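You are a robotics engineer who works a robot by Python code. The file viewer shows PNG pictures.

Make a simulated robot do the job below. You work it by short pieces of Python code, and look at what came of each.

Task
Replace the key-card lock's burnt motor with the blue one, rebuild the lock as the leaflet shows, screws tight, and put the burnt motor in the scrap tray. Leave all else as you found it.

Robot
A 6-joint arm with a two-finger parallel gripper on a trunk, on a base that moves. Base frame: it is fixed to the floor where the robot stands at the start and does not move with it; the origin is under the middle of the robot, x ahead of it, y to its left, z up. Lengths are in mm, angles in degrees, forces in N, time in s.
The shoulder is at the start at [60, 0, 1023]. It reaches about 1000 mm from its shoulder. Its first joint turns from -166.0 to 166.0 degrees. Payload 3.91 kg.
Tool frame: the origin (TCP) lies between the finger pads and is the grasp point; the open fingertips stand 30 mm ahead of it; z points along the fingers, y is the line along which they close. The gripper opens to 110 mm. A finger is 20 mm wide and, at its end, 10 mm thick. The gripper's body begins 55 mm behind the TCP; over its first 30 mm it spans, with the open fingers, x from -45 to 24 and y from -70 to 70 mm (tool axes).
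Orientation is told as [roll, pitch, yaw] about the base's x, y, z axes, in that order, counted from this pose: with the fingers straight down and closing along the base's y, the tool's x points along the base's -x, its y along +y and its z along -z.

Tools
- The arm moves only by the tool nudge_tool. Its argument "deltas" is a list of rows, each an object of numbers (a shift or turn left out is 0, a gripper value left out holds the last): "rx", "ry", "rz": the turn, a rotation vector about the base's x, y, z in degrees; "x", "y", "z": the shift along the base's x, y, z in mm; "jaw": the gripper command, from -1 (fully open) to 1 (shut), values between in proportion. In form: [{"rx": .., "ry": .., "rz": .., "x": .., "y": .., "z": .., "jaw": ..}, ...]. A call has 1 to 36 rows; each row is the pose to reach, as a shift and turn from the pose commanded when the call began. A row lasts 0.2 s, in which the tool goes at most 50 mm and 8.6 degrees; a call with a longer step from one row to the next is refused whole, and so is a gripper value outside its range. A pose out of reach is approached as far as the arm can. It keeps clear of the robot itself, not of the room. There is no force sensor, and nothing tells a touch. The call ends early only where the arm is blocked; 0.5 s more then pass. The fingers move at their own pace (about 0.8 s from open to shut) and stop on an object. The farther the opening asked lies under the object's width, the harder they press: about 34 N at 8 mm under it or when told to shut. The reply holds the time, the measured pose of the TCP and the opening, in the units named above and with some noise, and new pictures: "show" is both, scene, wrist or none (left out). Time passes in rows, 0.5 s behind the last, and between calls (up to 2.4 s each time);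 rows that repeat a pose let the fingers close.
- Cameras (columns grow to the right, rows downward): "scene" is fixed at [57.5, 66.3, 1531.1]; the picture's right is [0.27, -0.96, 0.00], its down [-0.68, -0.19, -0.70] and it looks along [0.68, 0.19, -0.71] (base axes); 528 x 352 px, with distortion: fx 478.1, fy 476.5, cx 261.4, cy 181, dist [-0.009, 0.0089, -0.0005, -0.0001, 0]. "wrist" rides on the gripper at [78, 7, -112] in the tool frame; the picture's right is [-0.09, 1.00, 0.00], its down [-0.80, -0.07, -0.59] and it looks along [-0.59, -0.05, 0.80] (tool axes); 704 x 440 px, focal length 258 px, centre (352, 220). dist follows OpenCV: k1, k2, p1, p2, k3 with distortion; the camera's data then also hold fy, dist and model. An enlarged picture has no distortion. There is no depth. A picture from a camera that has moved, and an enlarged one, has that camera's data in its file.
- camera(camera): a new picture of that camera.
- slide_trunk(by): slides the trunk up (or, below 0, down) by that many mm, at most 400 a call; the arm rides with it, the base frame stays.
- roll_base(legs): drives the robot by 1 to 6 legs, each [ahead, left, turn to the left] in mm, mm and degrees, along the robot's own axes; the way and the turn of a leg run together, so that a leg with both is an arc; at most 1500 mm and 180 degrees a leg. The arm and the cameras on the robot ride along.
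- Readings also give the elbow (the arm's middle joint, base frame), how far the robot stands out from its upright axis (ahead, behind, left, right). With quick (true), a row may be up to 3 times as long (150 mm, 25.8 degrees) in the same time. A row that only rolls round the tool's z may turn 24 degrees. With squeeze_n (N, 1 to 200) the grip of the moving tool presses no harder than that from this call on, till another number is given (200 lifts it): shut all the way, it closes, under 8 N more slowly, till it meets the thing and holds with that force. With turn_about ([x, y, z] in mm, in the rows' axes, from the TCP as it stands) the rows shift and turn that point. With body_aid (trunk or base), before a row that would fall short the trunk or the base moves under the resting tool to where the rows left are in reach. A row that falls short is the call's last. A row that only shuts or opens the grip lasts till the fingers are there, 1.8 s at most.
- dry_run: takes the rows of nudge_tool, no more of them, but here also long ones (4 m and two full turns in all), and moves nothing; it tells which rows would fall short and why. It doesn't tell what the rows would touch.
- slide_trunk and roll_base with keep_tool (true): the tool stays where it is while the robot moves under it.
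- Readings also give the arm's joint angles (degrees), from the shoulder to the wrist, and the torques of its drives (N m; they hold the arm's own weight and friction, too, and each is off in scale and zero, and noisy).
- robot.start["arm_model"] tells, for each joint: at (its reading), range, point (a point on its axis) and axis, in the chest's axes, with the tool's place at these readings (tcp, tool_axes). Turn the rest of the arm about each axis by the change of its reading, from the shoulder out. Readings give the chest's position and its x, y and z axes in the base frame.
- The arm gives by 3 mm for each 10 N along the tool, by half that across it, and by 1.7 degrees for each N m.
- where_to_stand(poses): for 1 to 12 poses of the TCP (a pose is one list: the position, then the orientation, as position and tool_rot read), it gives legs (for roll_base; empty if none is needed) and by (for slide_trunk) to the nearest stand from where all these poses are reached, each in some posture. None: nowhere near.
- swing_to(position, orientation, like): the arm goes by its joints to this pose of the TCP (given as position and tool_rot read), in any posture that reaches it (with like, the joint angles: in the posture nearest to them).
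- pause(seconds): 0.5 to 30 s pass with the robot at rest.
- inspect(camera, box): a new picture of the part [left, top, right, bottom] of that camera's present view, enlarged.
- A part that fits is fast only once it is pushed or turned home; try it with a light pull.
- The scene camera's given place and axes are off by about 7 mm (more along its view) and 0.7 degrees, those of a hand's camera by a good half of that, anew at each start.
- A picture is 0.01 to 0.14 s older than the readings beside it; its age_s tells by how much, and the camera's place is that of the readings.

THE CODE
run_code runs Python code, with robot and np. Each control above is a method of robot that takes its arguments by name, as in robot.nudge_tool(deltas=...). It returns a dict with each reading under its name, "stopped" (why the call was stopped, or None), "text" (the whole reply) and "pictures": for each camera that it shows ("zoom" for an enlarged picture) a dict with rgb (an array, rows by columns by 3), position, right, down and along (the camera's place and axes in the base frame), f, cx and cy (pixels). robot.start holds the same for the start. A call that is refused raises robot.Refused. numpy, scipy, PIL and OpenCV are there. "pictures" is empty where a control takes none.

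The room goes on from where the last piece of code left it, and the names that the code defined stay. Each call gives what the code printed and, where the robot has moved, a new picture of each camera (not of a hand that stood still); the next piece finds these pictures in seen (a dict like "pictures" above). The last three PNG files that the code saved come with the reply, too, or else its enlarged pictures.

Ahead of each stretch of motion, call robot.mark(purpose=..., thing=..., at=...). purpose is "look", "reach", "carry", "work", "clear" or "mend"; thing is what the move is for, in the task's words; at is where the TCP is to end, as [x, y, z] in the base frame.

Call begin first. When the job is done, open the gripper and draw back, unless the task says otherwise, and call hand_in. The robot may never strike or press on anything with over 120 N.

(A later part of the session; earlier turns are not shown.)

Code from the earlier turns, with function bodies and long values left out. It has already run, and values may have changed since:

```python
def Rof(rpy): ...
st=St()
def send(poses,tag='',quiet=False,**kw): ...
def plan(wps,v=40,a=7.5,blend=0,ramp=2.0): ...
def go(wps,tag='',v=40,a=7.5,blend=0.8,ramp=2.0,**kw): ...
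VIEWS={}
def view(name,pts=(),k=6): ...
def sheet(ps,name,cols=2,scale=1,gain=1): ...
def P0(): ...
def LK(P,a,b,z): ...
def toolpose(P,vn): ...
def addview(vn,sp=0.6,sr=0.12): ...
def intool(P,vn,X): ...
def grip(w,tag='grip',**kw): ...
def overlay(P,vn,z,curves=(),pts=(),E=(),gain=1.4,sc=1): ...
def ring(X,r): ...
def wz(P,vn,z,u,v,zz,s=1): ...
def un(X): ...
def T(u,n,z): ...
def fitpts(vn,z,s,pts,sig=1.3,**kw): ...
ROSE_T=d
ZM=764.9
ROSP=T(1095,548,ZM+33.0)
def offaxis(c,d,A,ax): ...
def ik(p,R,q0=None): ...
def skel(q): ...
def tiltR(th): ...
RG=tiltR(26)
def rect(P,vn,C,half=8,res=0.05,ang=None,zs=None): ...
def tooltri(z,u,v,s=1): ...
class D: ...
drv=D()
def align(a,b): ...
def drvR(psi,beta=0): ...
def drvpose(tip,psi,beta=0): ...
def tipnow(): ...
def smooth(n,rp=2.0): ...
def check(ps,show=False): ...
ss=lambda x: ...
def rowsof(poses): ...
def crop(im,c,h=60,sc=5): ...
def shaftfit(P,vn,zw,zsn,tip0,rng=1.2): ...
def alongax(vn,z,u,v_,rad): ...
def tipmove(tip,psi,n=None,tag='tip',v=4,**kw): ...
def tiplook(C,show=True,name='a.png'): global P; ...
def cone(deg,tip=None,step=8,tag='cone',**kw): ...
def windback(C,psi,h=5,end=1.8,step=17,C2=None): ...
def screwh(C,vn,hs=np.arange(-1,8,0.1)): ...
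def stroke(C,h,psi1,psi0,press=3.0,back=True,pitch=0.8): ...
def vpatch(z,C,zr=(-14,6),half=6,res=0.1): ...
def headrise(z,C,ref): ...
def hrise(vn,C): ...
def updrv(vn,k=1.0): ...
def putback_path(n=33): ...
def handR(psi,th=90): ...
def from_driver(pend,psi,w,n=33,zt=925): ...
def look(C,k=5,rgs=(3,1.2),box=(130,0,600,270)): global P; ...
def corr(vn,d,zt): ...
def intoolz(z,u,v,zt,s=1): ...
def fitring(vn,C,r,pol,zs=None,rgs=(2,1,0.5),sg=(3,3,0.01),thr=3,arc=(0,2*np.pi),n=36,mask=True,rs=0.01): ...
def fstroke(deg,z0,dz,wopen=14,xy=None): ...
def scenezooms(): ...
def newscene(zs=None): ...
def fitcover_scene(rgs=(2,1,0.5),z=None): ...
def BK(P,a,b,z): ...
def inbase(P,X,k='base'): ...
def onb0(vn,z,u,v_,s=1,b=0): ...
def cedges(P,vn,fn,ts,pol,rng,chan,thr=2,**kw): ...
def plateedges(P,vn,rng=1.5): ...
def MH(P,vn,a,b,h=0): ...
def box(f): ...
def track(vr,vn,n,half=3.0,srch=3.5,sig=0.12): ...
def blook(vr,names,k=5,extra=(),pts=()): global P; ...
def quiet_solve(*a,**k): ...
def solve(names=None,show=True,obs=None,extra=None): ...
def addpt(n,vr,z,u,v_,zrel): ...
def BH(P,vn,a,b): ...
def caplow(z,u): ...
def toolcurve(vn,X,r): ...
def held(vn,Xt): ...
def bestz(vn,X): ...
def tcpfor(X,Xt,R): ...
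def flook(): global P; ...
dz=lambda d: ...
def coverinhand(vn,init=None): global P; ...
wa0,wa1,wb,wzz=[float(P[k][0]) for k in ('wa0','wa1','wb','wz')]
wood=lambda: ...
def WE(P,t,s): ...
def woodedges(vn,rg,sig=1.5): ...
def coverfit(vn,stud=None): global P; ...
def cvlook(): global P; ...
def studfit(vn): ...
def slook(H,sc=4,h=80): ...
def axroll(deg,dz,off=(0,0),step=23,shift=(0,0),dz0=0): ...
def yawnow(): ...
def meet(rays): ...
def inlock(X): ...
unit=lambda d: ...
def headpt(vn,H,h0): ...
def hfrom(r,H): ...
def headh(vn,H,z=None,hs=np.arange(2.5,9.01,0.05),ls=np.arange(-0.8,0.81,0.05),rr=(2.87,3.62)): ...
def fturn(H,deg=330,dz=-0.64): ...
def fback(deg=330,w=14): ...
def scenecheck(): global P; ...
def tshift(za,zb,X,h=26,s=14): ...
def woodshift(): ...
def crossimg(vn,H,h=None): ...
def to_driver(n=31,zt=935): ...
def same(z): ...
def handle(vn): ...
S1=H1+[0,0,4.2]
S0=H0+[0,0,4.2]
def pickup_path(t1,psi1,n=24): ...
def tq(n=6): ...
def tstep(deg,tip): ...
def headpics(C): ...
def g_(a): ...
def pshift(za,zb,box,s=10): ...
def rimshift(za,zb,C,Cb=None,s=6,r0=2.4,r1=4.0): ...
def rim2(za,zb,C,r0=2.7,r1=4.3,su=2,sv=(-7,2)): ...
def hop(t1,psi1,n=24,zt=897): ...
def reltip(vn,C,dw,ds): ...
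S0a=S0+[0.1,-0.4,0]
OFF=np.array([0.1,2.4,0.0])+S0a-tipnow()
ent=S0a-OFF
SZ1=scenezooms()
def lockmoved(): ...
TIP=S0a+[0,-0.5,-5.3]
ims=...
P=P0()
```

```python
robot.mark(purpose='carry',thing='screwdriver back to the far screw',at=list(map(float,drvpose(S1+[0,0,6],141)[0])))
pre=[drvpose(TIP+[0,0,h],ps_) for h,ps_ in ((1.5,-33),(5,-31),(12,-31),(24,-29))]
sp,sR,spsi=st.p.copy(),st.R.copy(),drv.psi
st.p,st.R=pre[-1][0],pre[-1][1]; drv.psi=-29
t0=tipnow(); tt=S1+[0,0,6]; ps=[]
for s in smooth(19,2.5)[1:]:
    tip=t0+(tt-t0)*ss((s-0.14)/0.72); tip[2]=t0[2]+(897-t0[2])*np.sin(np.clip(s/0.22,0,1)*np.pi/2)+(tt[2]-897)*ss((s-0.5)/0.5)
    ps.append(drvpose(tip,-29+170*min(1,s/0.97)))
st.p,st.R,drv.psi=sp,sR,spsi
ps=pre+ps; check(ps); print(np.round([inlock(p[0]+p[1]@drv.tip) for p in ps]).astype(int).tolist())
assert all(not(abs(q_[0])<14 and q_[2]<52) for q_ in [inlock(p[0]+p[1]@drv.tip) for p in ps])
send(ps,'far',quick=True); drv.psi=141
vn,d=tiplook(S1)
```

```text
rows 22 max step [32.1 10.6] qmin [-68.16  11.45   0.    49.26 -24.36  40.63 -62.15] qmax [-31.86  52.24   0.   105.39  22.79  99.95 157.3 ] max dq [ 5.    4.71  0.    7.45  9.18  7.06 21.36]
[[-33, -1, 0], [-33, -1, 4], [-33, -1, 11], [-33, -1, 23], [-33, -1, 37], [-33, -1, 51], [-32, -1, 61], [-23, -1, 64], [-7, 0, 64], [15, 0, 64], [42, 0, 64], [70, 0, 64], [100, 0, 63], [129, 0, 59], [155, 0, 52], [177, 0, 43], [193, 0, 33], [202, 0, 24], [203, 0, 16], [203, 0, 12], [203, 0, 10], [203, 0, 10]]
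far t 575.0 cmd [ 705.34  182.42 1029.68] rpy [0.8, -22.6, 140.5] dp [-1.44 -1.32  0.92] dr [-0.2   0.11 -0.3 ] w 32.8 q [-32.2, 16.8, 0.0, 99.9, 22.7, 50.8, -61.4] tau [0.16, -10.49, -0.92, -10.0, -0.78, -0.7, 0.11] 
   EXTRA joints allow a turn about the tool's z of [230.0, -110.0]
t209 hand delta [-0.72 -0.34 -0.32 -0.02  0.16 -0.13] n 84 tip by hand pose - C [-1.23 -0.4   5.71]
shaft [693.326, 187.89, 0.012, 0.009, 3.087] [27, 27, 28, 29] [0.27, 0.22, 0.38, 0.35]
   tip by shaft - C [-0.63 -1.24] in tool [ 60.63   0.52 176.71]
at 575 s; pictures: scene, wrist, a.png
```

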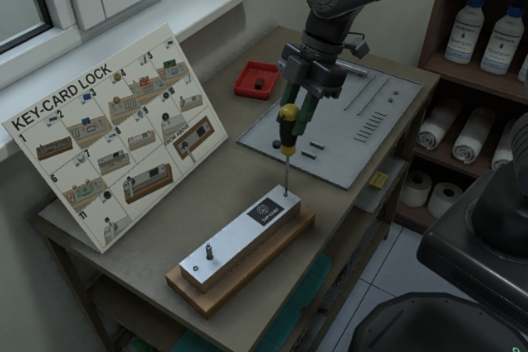

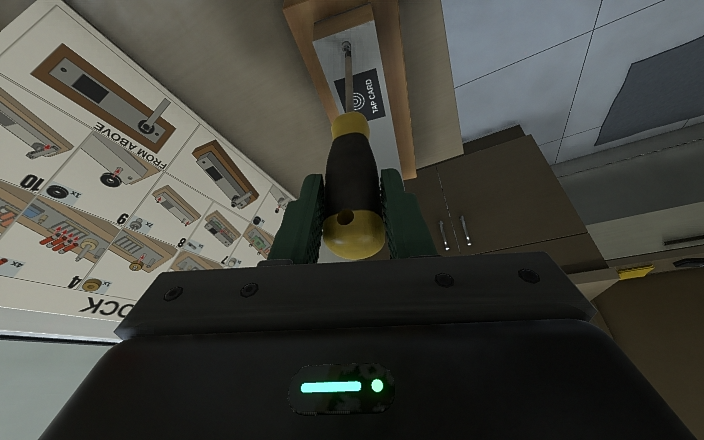

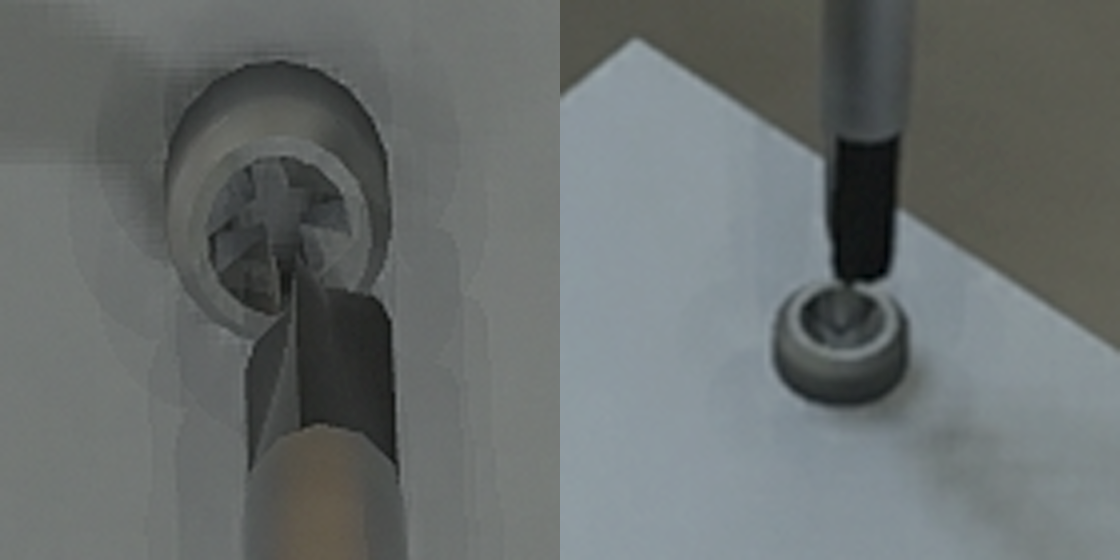

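```python
t_act=np.r_[P['shaft'][:2],S1[2]+5.7]; drv.tip=np.array([60.5,0.4,177.3]); OFF=t_act-tipnow(); OFF[2]=-0.3; print(OFF)
robot.mark(purpose='work',thing='far screw, tighten with the screwdriver',at=list(map(float,drvpose(S1-[0,0,5.2],85)[0])))
ent=S1-OFF
send([drvpose(ent+[0,0,h],ps_) for h,ps_ in ((4.6,139),(3,138),(0.6,138),(-2.4,138),(-5.2,138))],'seat'); drv.psi=138
SZ1=scenezooms()
ims=headpics(S1); P=P0(); sheet(ims,'now.png',cols=2,gain=1.4,scale=1.5)
```

```text
[-1.04 -0.7  -0.3 ]
seat t 576.2 cmd [ 705.63  183.09 1019.27] rpy [1.0, -22.5, 137.7] dp [ 0.37 -0.29  3.33] dr [-0.4   0.17 -0.02] w 32.8 q [-32.4, 17.5, 0.0, 100.6, 22.4, 48.7, -58.9] tau [0.76, -7.09, -0.78, -8.16, -0.58, -0.9, 0.0] 
   EXTRA joints allow a turn about the tool's z of [230.0, -110.0]
at 576 s; pictures: scene, wrist, now.png
```

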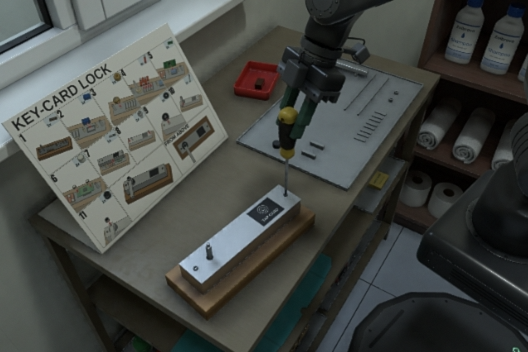

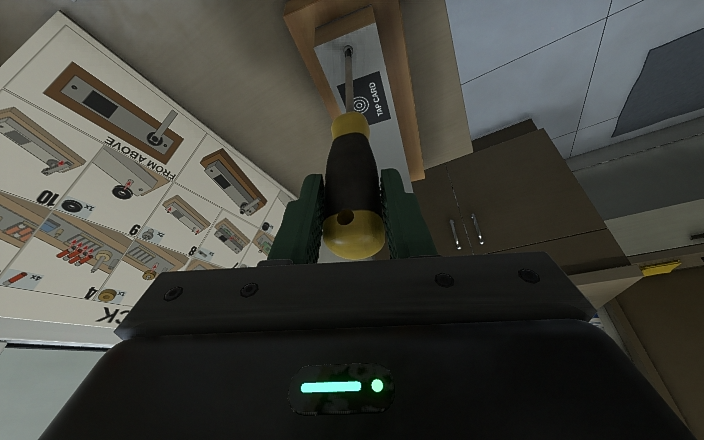

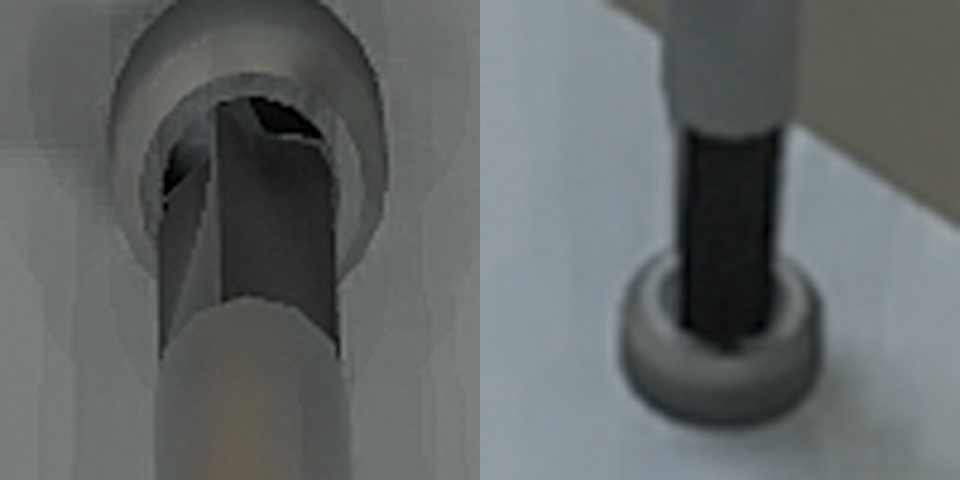

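```python
TIP=S1+[0.3,0.1,-5.8]
ims=[]
for stp in (16,16):
    t7,m=tstep(-stp,TIP); ims+=headpics(S1)
    if abs(t7-0.06)>0.6 or m>0.8: break
P=P0(); sheet(ims[0::2]+ims[1::2],'now.png',cols=len(ims)//2,gain=1.6,scale=1.3)
```

```text
psi 122 tau [0.66, -6.73, -0.97, -8.25, -0.47, -0.72, 0.38] dr [ 0.09 -0.22  1.31] dz 3.6 w 32.8 lock [array([ 0.01, -0.  ]), array([-0.04, -0.24])]
psi 106 tau [0.61, -6.57, -1.01, -7.12, -0.06, -0.26, 0.48] dr [ 0.22 -0.18  1.11] dz 5.6 w 32.8 lock [array([0., 0.]), array([-0.  , -0.12])]
at 578 s; pictures: scene, wrist, now.png
```

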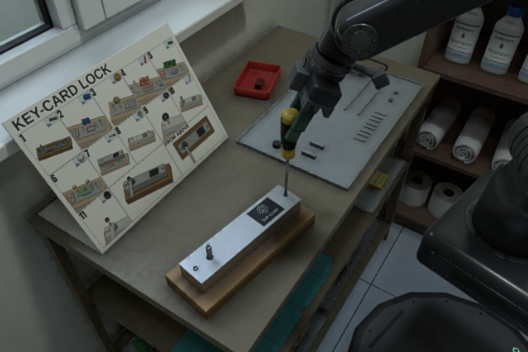

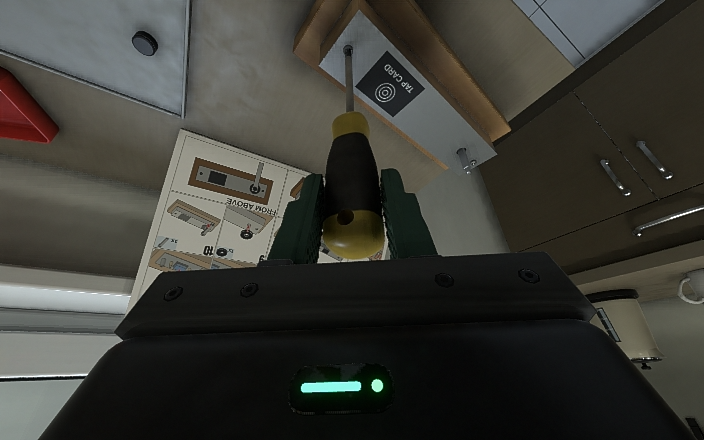

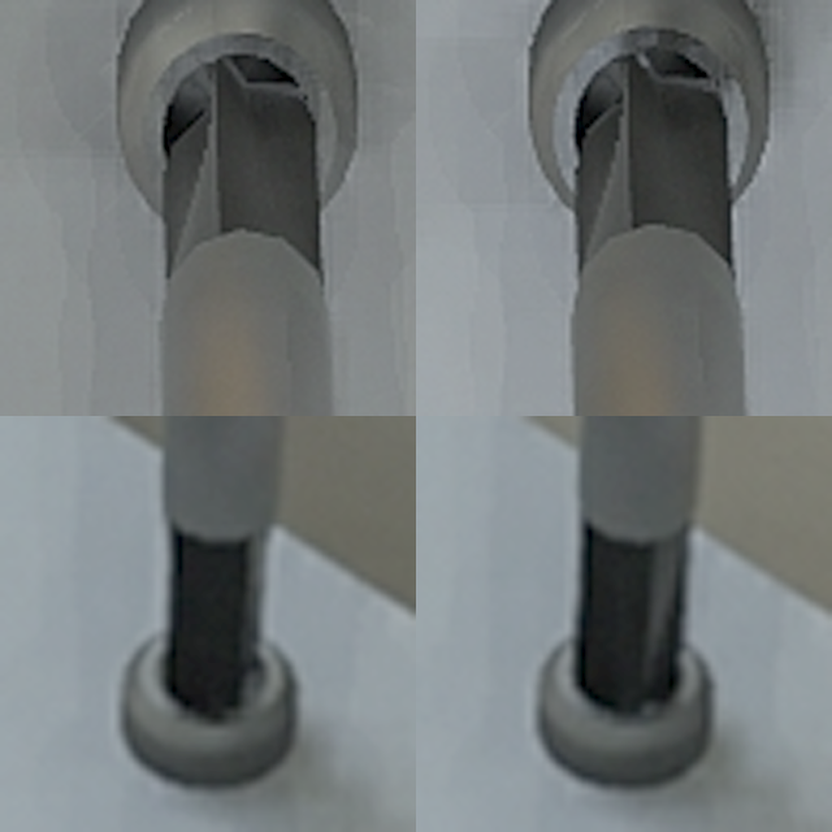

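```python
ims=[]
for stp in (8,8,8,8,8,8):
    t7,m=tstep(-stp,TIP); ims+=headpics(S1)
    if abs(t7-0.06)>0.6 or m>0.8: break
P=P0(); sheet(ims[0::2]+ims[1::2],'now.png',cols=len(ims)//2,gain=1.6,scale=min(1.2,4.4/(len(ims)//2)))
```

```text
psi 98 tau [1.06, -5.26, -0.8, -6.89, -0.03, -0.37, 0.45] dr [ 0.21 -0.3   1.17] dz 3.1 w 32.8 lock [array([ 0.01, -0.  ]), array([0.01, 0.01])]
psi 90 tau [1.07, -6.36, -1.0, -7.52, 0.04, -0.39, 0.37] dr [ 0.16 -0.24  1.21] dz 4.0 w 32.8 lock [array([-0.,  0.]), array([0.01, 0.06])]
psi 82 tau [1.19, -6.93, -1.06, -7.64, 0.12, -0.33, 0.82] dr [-0.   -0.52  1.9 ] dz 4.9 w 33.3 lock [array([-0.01, -0.  ]), array([0.01, 0.06])]
at 580 s; pictures: scene, wrist, now.png
```

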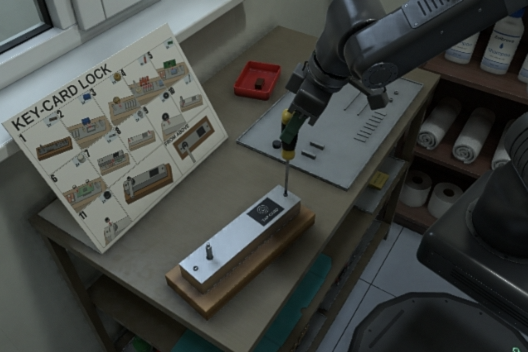

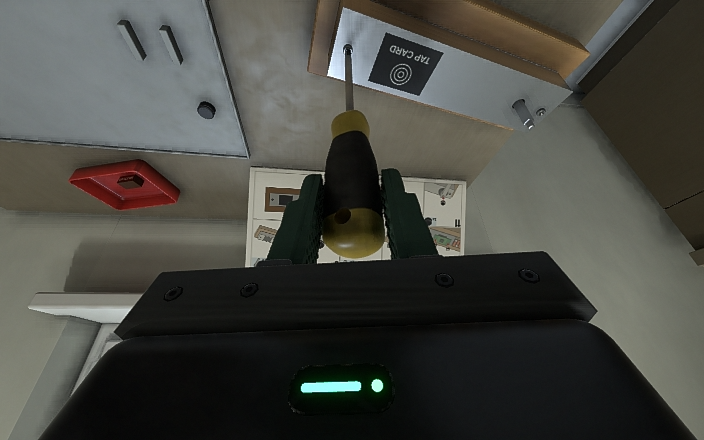

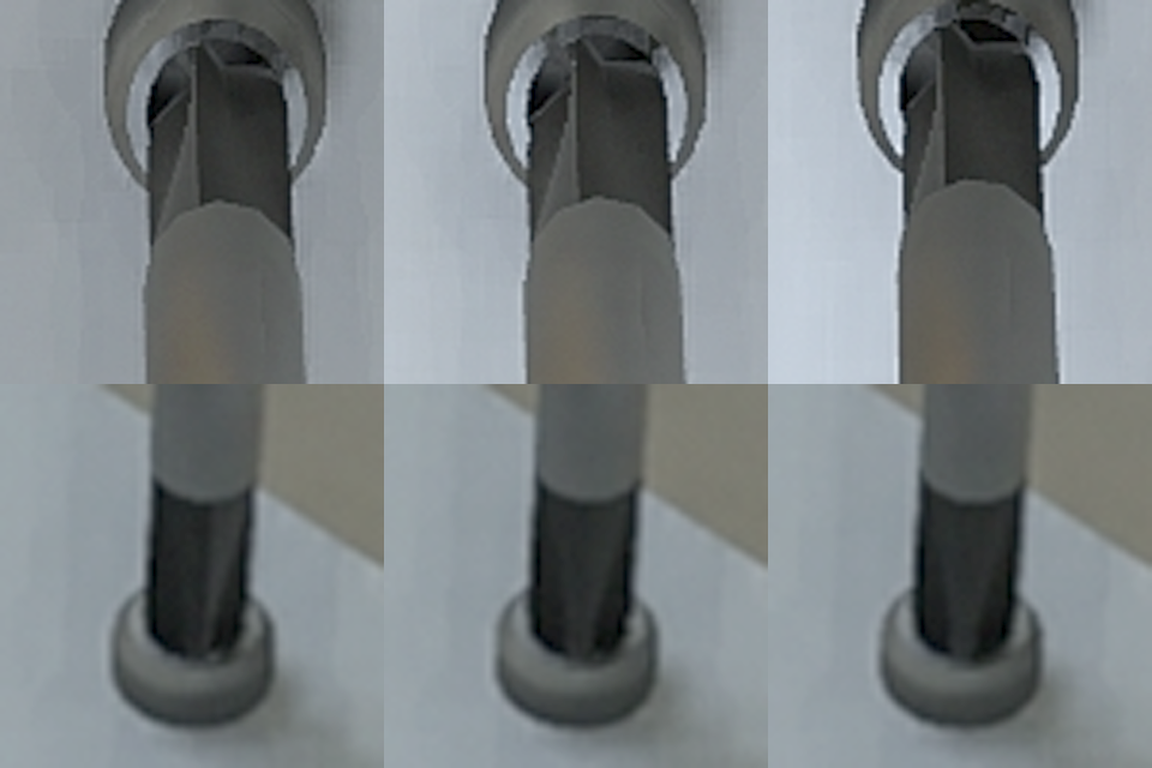

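```python
view('d3'); print(handle('v26'),handle('d2'),handle('d3'))
def handpts(k):
    b=VIEWS[k]['base']; out=[]
    for (u_,v_,w_,h_),s_ in zip(handle(k),(66,-17)):
        c,d=tooltri(b,u_,v_); a0_=np.array([61.45,-1.57,178.15])-unit(np.array([0.385,-0.009,0.923]))*0; ax_=unit(np.array([0.385,-0.009,0.923]))
        M_=np.stack([d,-ax_],1); t_=np.linalg.lstsq(M_,a0_-c,rcond=None)[0]; out.append(np.round([t_[1],(c+d*t_[0])[1]],1))
    return out
for k in ('v26','d2','d3','v30'): print(k,handpts(k))
PG=T(1011,438.4,793.2)
pre=[drvpose(TIP+[0,0,h],ps_) for h,ps_ in ((1.5,86.5),)]
sp,sR,spsi=st.p.copy(),st.R.copy(),drv.psi
st.p,st.R=pre[-1][0],pre[-1][1]; drv.psi=86.5
ps=pre+putback_path(24); st.p,st.R,drv.psi=sp,sR,spsi
check(ps); print(np.round([np.r_[un(p[0]+p[1]@drv.tip),p[0][2]] for p in ps]).astype(int).tolist())
```

```text
[[348.5, 125.0, 38.0, 29.0], [352.5, 232.0, 58.0, 49.0]] [[349.5, 127.0, 38.0, 29.0], [354.0, 235.5, 61.0, 48.0]] [[350.0, 123.5, 39.0, 28.0], [353.0, 233.5, 59.0, 50.0]]
v26 [array([-104.9,   -0.9]), array([-192.2,   -0.7])]
d2 [array([-107. ,   -0.3]), array([-194.3,    0. ])]
d3 [array([-103.3,    0.2]), array([-193.1,   -0.5])]
v30 [array([-98.9,  -0.1]), array([-188.7,   -0.9])]
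rows 28 max step [41.6  8.9] qmin [-45.74   6.54   0.    82.96 -95.08  32.59 -62.76] qmax [ -1.95  63.8    0.   112.09   8.2   75.73  27.88] max dq [ 5.6   6.04  0.    5.49 13.61  5.81 12.29]
[[600, 397, 833, 1020], [600, 397, 837, 1024], [600, 397, 843, 1030], [600, 397, 853, 1040], [600, 397, 853, 1040], [600, 397, 860, 1047], [606, 397, 875, 1062], [619, 398, 893, 1079], [640, 399, 904, 1091], [667, 401, 905, 1092], [699, 403, 905, 1092], [736, 406, 905, 1092], [776, 409, 905, 1090], [819, 412, 905, 1086], [863, 415, 905, 1079], [909, 418, 905, 1070], [953, 421, 905, 1059], [997, 424, 905, 1044], [1039, 427, 904, 1028], [1078, 430, 897, 1003], [1113, 432, 883, 972], [1143, 434, 865, 936], [1167, 436, 845, 901], [1185, 437, 825, 868], [1195, 438, 808, 840], [1197, 438, 796, 822], [1197, 438, 792, 816], [1197, 438, 792, 815]]
at 580 s; pictures: none, as the robot has not moved
```

```python
PG=T(1011.5,438.4,793.2)
st.p,st.R=pre[-1][0],pre[-1][1]; drv.psi=86.5
pb=putback_path(26); st.p,st.R,drv.psi=sp,sR,spsi
ps=pre+pb[:3]+pb[4:]; check(ps)
robot.mark(purpose='carry',thing='screwdriver back between its rails',at=list(map(float,PG)))
send(ps,'putback')
v=view('d4',[T(1100,438,790)],4)
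sheet([VIEWS['v30']['base']['rgb'][:280,250:460],v['base']['rgb'][:280,250:460]],'now.png',cols=2,gain=1.3,scale=3)
```

```text
rows 29 max step [38.   8.2] qmin [-45.74   6.71   0.    82.95 -95.14  32.59 -62.67] qmax [ -1.82  63.8    0.   112.09   8.15  75.72  27.88] max dq [ 5.27  5.55  0.    5.18 12.37  5.34 11.21]
putback t 585.6 cmd [1097.82  100.54  815.2 ] rpy [0.4, 63.7, 161.9] dp [0.08 0.76 2.1 ] dr [-0.07  0.34 -0.26] w 32.9 q [-2.3, 63.4, 0.0, 106.3, -94.7, 62.5, -11.5] tau [0.9, -18.9, -0.86, -2.3, -0.39, 1.58, 0.08] 
   EXTRA joints allow a turn about the tool's z of [180.0, -160.0]
at 586 s; pictures: scene, wrist, now.png
```

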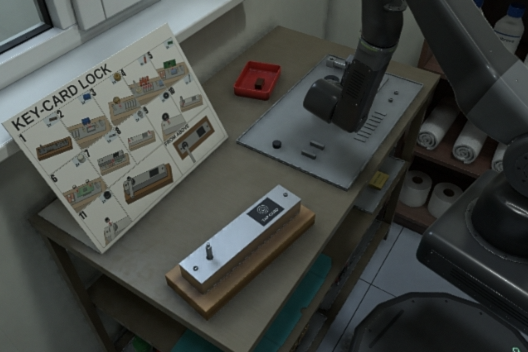

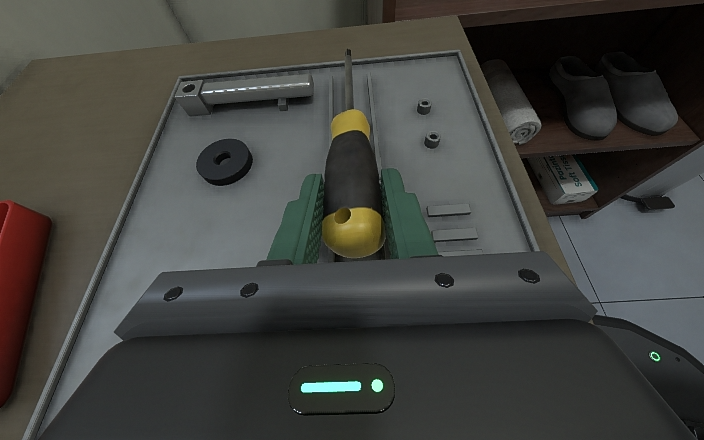

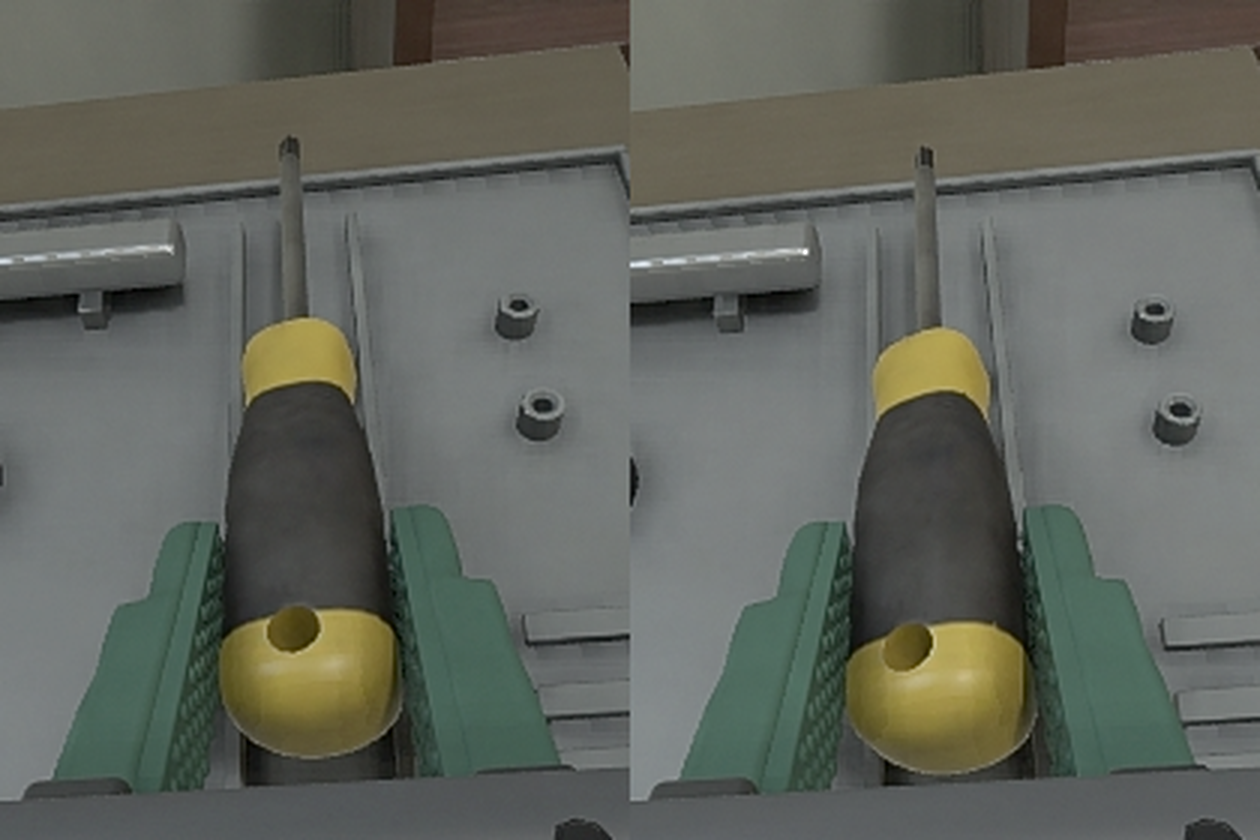

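```python
PG=T(1011.5,437.8,793.1)
send([(PG+[0,0,h],RG,0) for h in (18,11,5,1.5,0)],'down')
robot.mark(purpose='clear',thing='screwdriver',at=list(map(float,PG+T(-12,0,15))))
grip(48)
v=view('d5'); 
robot.mark(purpose='reach',thing='black rose',at=list(map(float,ROSP)))
p0=st.p.copy(); ps=[(p0+T(-4*k,0,5*k),RG,48) for k in (1,3)]; p0=ps[-1][0]; pend=ROSP+[0,0,16]
for s in smooth(14,2.5)[1:]:
    p=p0+(pend-p0)*ss((s-0.1)/0.8); p[2]=p0[2]+(858-p0[2])*np.sin(np.clip(s/0.4,0,1)*np.pi/2)+(pend[2]-858)*ss((s-0.5)/0.5)
    ps.append((p,handR(161.8,26+64*min(1,s/0.9)),48+12*ss((s-0.25)/0.5)))
check(ps); print(np.round([un(p[0]) for p in ps]).astype(int).tolist())
sheet([v['base']['rgb'][:280,250:460]],'now.png',cols=1,gain=1.3,scale=2)
```

```text
down t 587.1 cmd [1097.64   99.97  793.1 ] rpy [-0.3, 64.1, 161.5] dp [-0.04 -0.47  1.5 ] dr [ 0.09 -0.14 -0.03] w 32.9 q [-2.1, 66.6, 0.0, 105.3, -96.2, 62.9, -8.7] tau [0.26, -19.98, -0.77, -1.24, -0.37, 1.36, 0.03] 
   EXTRA joints allow a turn about the tool's z of [180.0, -160.0]
grip t 587.8 cmd [1097.64   99.97  793.1 ] rpy [-0.1, 63.9, 161.6] dp [ 0.06 -0.37  1.9 ] dr [ 0.07  0.08 -0.11] w 48.0 q [-2.0, 66.5, 0.0, 105.3, -96.1, 62.9, -8.9] tau [0.24, -18.91, -1.01, -1.48, -0.26, 1.31, 0.06] 
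   EXTRA joints allow a turn about the tool's z of [180.0, -160.0]
rows 15 max step [23.7  6.2] qmin [  -3.69   51.33    0.     58.81  -95.58   38.49 -116.24] qmax [ 13.96  66.13   0.   107.55   0.12  62.89  -9.39] max dq [ 2.14  4.23  0.    7.84 14.12  5.88 15.49]
[[1007, 438, 798], [999, 438, 808], [999, 438, 822], [1001, 439, 836], [1007, 447, 848], [1018, 459, 856], [1032, 475, 858], [1047, 493, 858], [1063, 511, 854], [1076, 527, 846], [1087, 539, 835], [1094, 547, 824], [1095, 548, 816], [1095, 548, 814], [1095, 548, 814]]
at 588 s; pictures: scene, wrist, now.png
```

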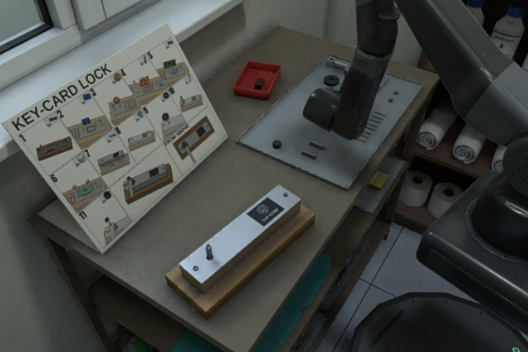

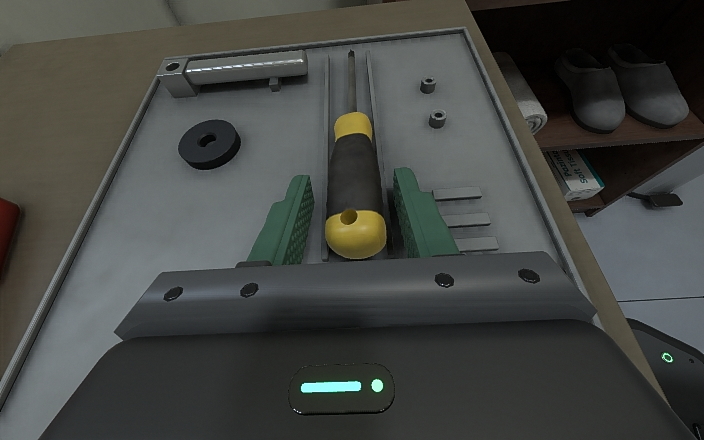

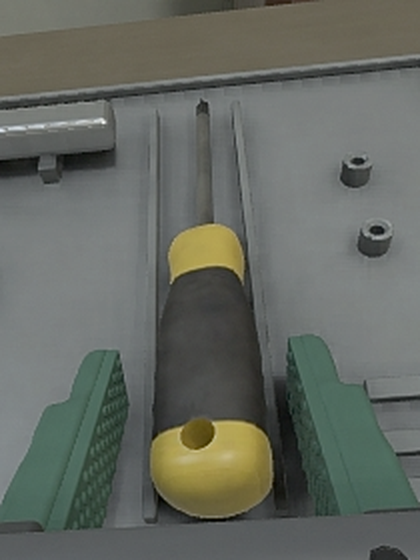

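```python
send(ps,'rose')
print(ROSE_T)
RC=np.r_[ROSP[:2],ZM+8.6]
v=view('r0',[RC],4); addview('r0',1.2,.2); P=P0(); z=v['z'][0]
sheet([overlay(P,'r0',z,[ring(RC,22),ring(RC,7)],gain=1.8),v['base']],'now.png',cols=2)
```

```text
rose t 591.6 cmd [1211.38  178.58  813.9 ] rpy [0.0, 0.2, 161.6] dp [ 0.62 -0.58  1.3 ] dr [-0.06 -0.19 -0.2 ] w 60.0 q [13.8, 63.5, 0.0, 59.6, -0.2, 56.8, -115.8] tau [0.39, -24.42, -0.82, -8.74, -1.12, -0.38, 0.13] 
   EXTRA joints allow a turn about the tool's z of [280.0, -50.0]
[ 0.62  0.43 32.97]
at 592 s; pictures: scene, wrist, now.png
```

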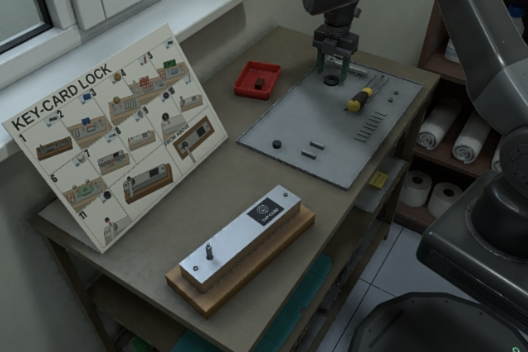

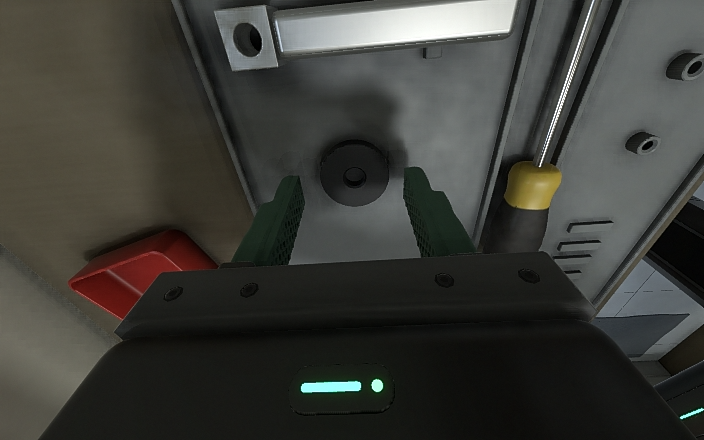

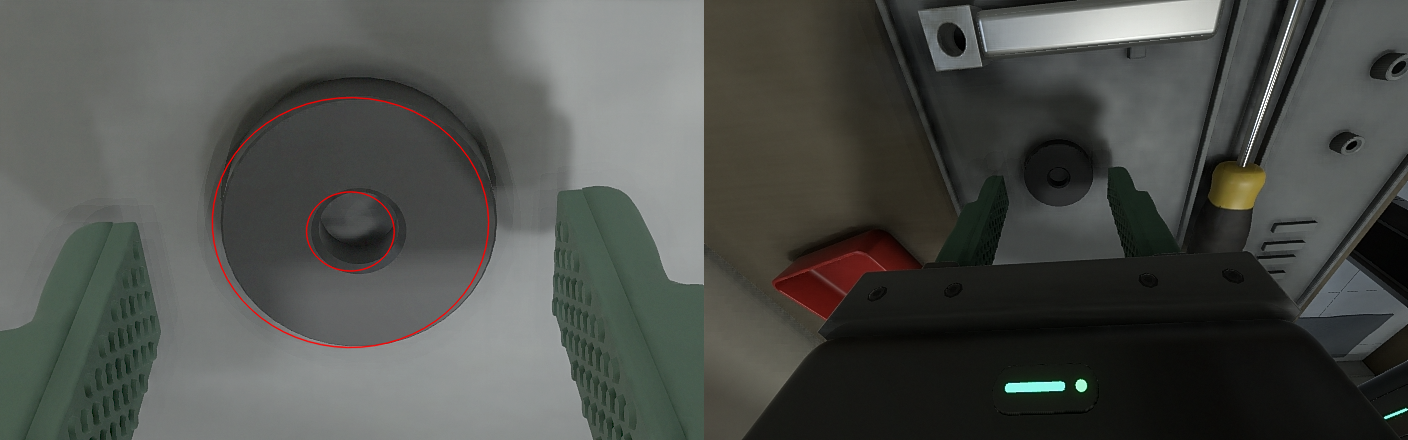

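```python
C=wz(P,'r0',z,358,231,RC[2]); G=np.r_[C[:2],797.4]; print(intool(P,'r0',C))
go([(G,None,56,8)],'down',blend=0)
grip(0)
v=view('r1',[st.p-[0,0,25]],4); addview('r1',1.2,.2); P=P0(); z=v['z'][0]
p_,R_=toolpose(P,'r1')
c=fitring('r1',p_+R_@[0,0,24.6],7.5,0,rgs=(1.5,0.8),thr=0.8,n=36,mask=False,rs=0.5); RT=intool(P,'r1',c[:3]); print(RT)
sheet([overlay(P,'r1',z,[toolcurve('r1',RT,c[3]),toolcurve('r1',RT,21.9),toolcurve('r1',RT+[0,0,8.6],21.9)],gain=2),overlay(P,'r1',z,[],gain=2)],'now.png',cols=2)
```

```text
[ 0.07  1.3  40.4 ]
down t 592.9 cmd [1211.03  177.32  797.4 ] rpy [0.1, 0.1, 161.6] dp [-1.63 -0.92  1.4 ] dr [-0.13 -0.06 -0.2 ] w 57.0 q [13.8, 64.8, 0.0, 60.0, -0.1, 55.2, -115.8] tau [0.0, -24.28, -0.79, -8.35, -1.1, -0.4, 0.1] 
   EXTRA joints allow a turn about the tool's z of [280.0, -50.0]
grip t 594.2 cmd [1211.03  177.32  797.4 ] rpy [0.4, -0.2, 161.6] dp [-1.63 -1.22  1.7 ] dr [-0.32  0.32 -0.2 ] w 42.8 q [13.8, 64.8, 0.0, 59.8, 0.0, 55.5, -116.0] tau [0.58, -24.45, -0.93, -8.38, -1.04, -0.32, 0.09] 
   EXTRA joints allow a turn about the tool's z of [280.0, -50.0]
ring [1211.57  177.11  772.8     7.51] 34 0.66
[ 0.58  0.03 24.6 ]
at 594 s; pictures: scene, wrist, now.png
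```

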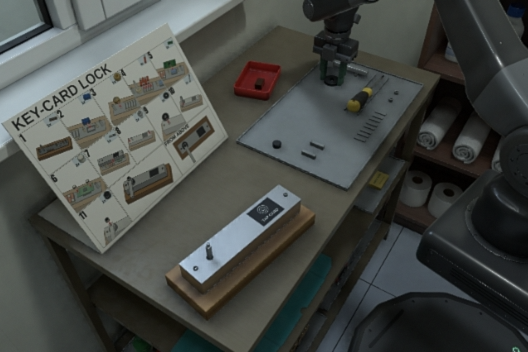

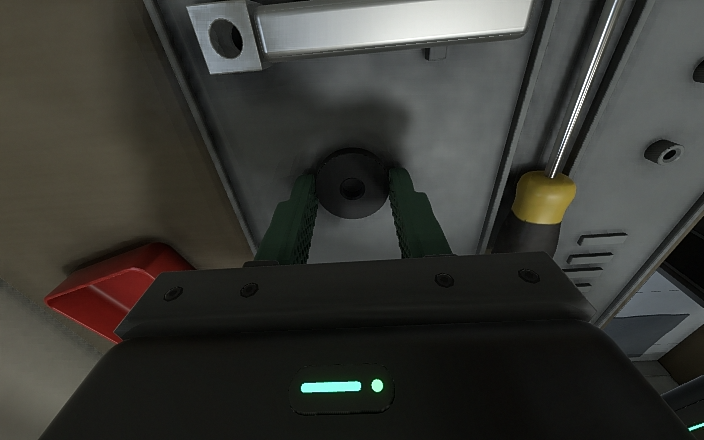

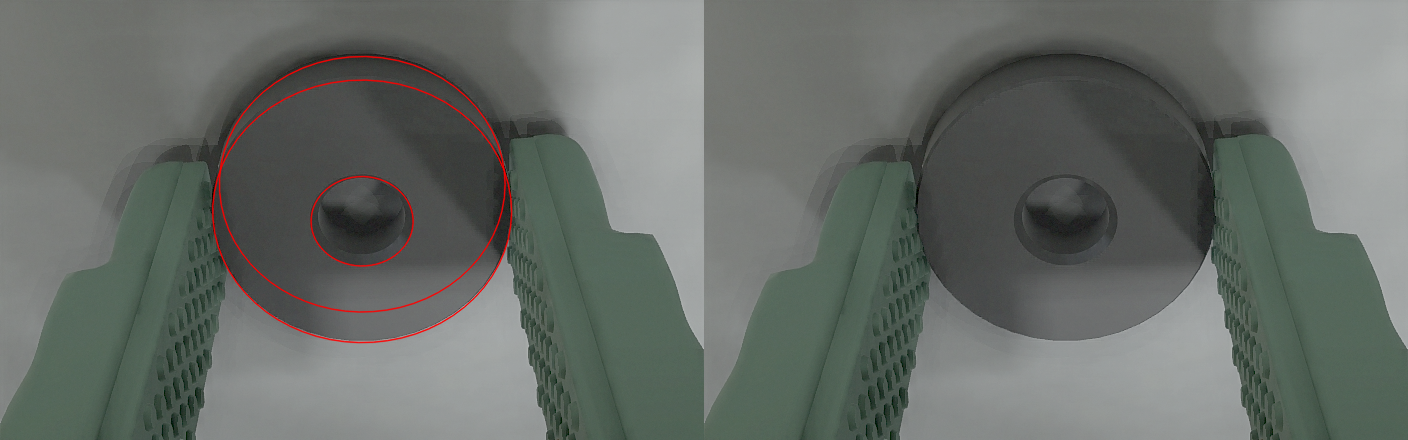

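```python
newscene(); P=fitcover_scene(z=833.06)
RT=np.array([0.7,0.03,24.6]); SPN=LK(P,-0.1,0.15,0); YR=P['lock'][3]+180; RR=Rof([0,0,YR])
PR=tcpfor(SPN,RT+[0,0,8.7],RR); print(PR)
robot.mark(purpose='carry',thing='black rose onto the spindle',at=list(map(float,PR)))
wps=[(st.p+[0,0,35],None,0,20),(st.p+[-80,10,105],None,0,42),(PR+[45,-5,66],YR,0,44),(PR+[0,0,60],YR,0,20),(PR+[0,0,45],YR,0,11),(PR+[0,0,33.5],YR,0,7)]
ps=plan(wps,blend=0.7); check(ps); print(np.round([inlock(p[0])-[0,0,33.3] for p in ps[-9:]]).astype(int).tolist())
send(ps,'carry')
vn,d=look(SPN+[0,0,39.6],5); z=VIEWS[vn]['z'][0]
sheet([overlay(P,vn,z,[toolcurve(vn,RT,7.5),ring(SPN+[0,0,39.6],1.6),ring(SPN+[0,0,38.2],3)],gain=1.6),overlay(P,vn,z,[],gain=1.6)],'now.png',cols=2)
```

```text
cover [513.83 282.85 833.06 -27.53] vs start [ 0.64  1.09  0.   -0.45] [40, 12, 40, 12, 8, 8, 8, 8] 0.02
[513.21 283.38 866.36]
rows 25 max step [43.6  0.7] qmin [ -58.71   38.23    0.     59.04    0.07   50.89 -116.3 ] qmax [ 14.01  64.93   0.    90.64   0.13  59.03 -34.22] max dq [5.22 4.3  0.   4.55 0.01 2.07 5.92]
[[110, 39, 62], [69, 26, 64], [36, 15, 65], [17, 7, 62], [2, 1, 58], [-1, 0, 49], [-1, 0, 40], [-1, 0, 35], [-1, 0, 33]]
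carry t 599.7 cmd [513.21 283.38 899.86] rpy [0.0, -0.1, 152.6] dp [-0.91  0.42  1.44] dr [0.05 0.09 0.13] w 42.8 q [-59.0, 47.3, 0.0, 77.0, -0.1, 55.6, -33.9] tau [0.45, -19.93, -0.96, -8.95, -1.07, -0.12, 0.1] 
   EXTRA joints allow a turn about the tool's z of [200.0, -130.0]
t216 hand delta [-1.63  1.1   0.24  0.06  0.07  0.13] n [15, 15, 1] target in tool [ 2.7   0.26 27.44]
at 600 s; pictures: scene, wrist, now.png
```

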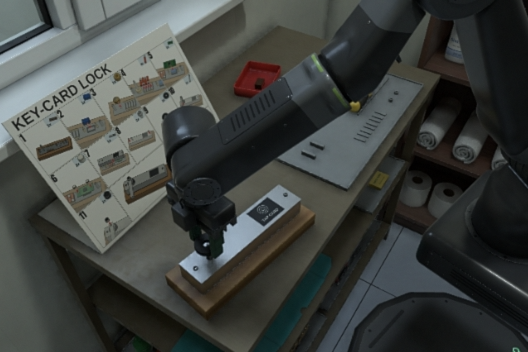

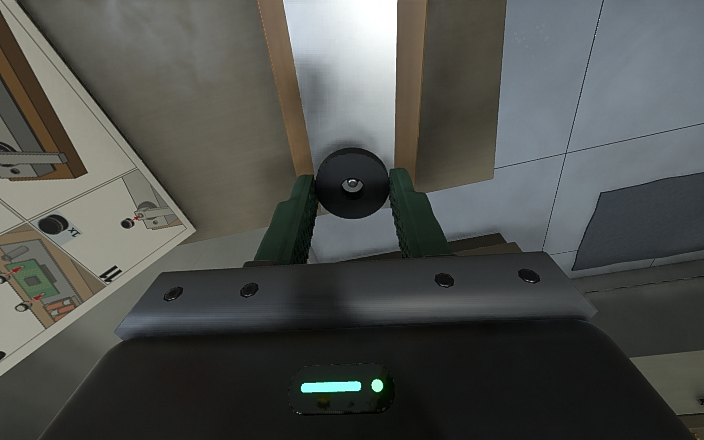

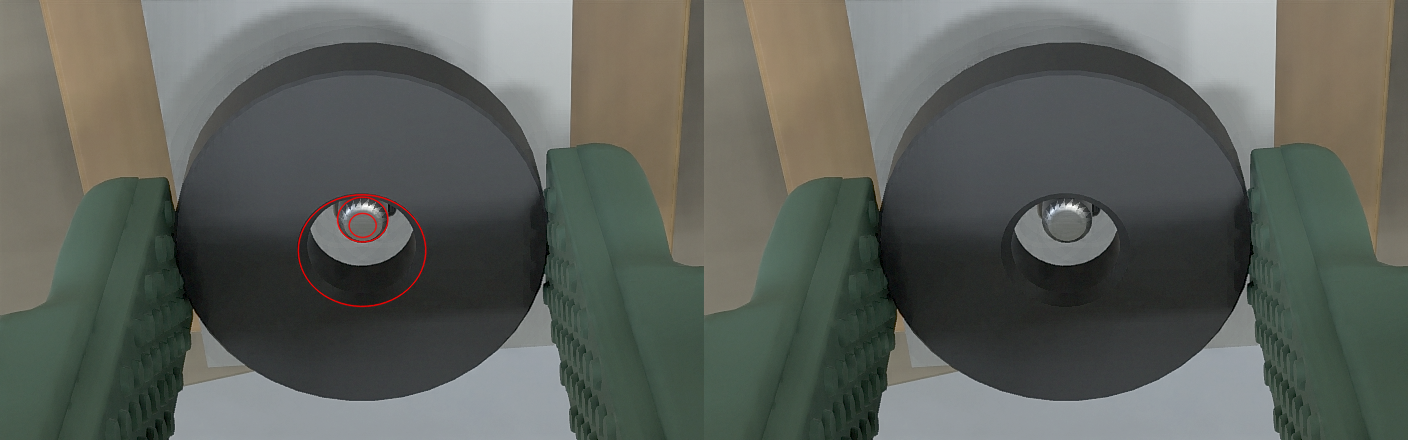

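```python
p1=st.p+st.R@np.array([2.0,0.3,0])
send([(p1+[0,0,-h],st.R,0) for h in (0.3,1.5,4,7.5)],'onto')
vn,d=look(SPN+[0,0,39.6],5); z=VIEWS[vn]['z'][0]
sheet([overlay(P,vn,z,[toolcurve(vn,RT,7.5),ring(SPN+[0,0,39.6],1.6),ring(SPN+[0,0,38.2],3)],gain=1.6),overlay(P,vn,z,[],gain=1.6)],'now.png',cols=2)
```

```text
onto t 601.4 cmd [514.84 282.19 892.36] rpy [0.0, -0.1, 152.6] dp [-3.14  0.01  2.24] dr [0.05 0.09 0.13] w 42.8 q [-58.9, 47.6, 0.0, 77.6, -0.1, 54.6, -34.0] tau [0.6, -20.22, -0.77, -8.67, -0.95, -0.21, 0.04] 
   EXTRA joints allow a turn about the tool's z of [200.0, -130.0]
t217 hand delta [-1.49  0.56  1.21  0.03  0.04  0.14] n [14, 16, 1] target in tool [ 0.3  -0.46 20.91]
at 601 s; pictures: scene, wrist, now.png
```

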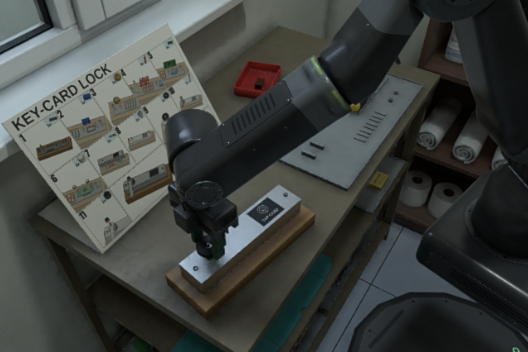

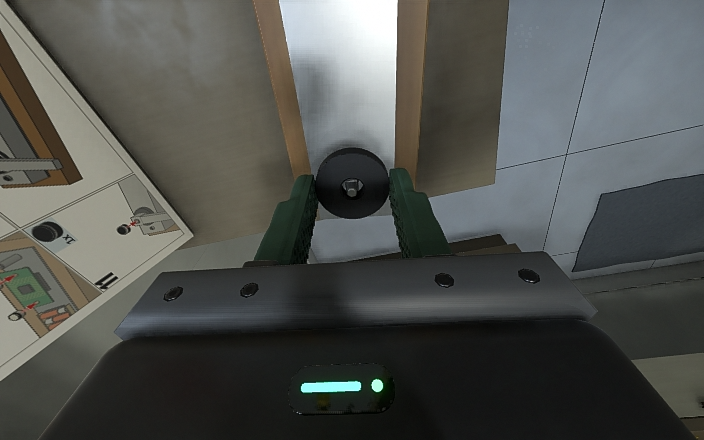

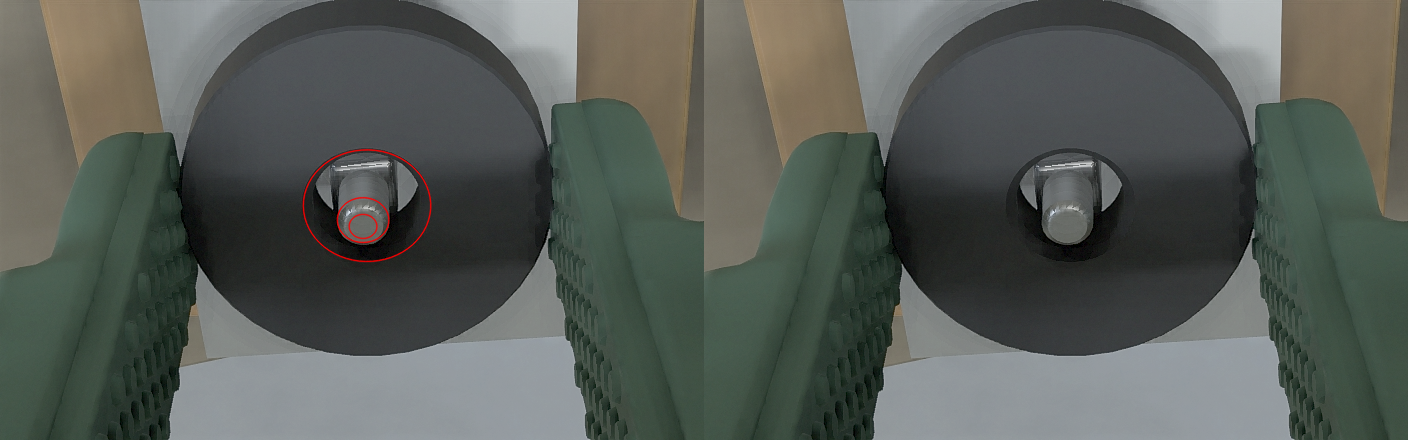

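```python
p1=st.p+st.R@np.array([-0.3,-0.4,0]); zr=st.p[2]-26.8
go([(np.r_[p1[:2],st.p[2]-6],None,0,7),(np.r_[p1[:2],zr-1.0],None,0,7)],'down',blend=0.3)
vn,d=look(SPN+[0,0,39.6],5); print('rose bottom over cover',39.6+d[2]-33.3)
assert abs(39.6+d[2]-33.3)<1.5
send([(np.r_[p1[:2],zr+h],st.R,0) for h in (-3.5,-5.5,-2.5,-0.5)]+[(np.r_[p1[:2],zr-0.5],st.R,56)],'press+open')
vn,d=look(SPN+[0,0,8.7],4); z=VIEWS[vn]['z'][0]
sheet([overlay(P,vn,z,[ring(SPN+[0,0,8.7],21.9),ring(SPN,21.9),ring(SPN+[0,0,38.2],3)],gain=1.6),overlay(P,vn,z,[],gain=1.6)],'now.png',cols=2)
```

```text
down t 602.8 cmd [514.76 282.68 864.56] rpy [0.1, -0.1, 152.6] dp [-0.96 -1.08  2.94] dr [-0.04  0.13  0.13] w 42.8 q [-58.7, 50.2, 0.0, 78.3, 0.0, 51.4, -34.2] tau [1.48, -18.89, -0.78, -5.87, -1.24, 0.17, 0.1] 
   EXTRA joints allow a turn about the tool's z of [200.0, -130.0]
t218 hand delta [-0.08 -0.15  1.37 -0.01 -0.02  0.15] n [12, 14] target in tool [-1.   -0.04 -6.73]
rose bottom over cover -0.4325422601677644
press+open t 604.3 cmd [514.76 282.68 865.06] rpy [0.1, 0.1, 152.6] dp [-0.06  0.62  0.74] dr [-0.13 -0.04  0.13] w 55.9 q [-58.7, 50.4, 0.0, 78.0, 0.0, 51.6, -34.3] tau [0.41, -20.35, -0.85, -8.16, -1.04, -0.26, 0.09] 
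   EXTRA joints allow a turn about the tool's z of [200.0, -130.0]
t219 hand delta [ 0.57  1.18 -0.18  0.02 -0.01  0.15] n [14, 15] target in tool [-0.96  1.45 23.12]
at 604 s; pictures: scene, wrist, now.png
```

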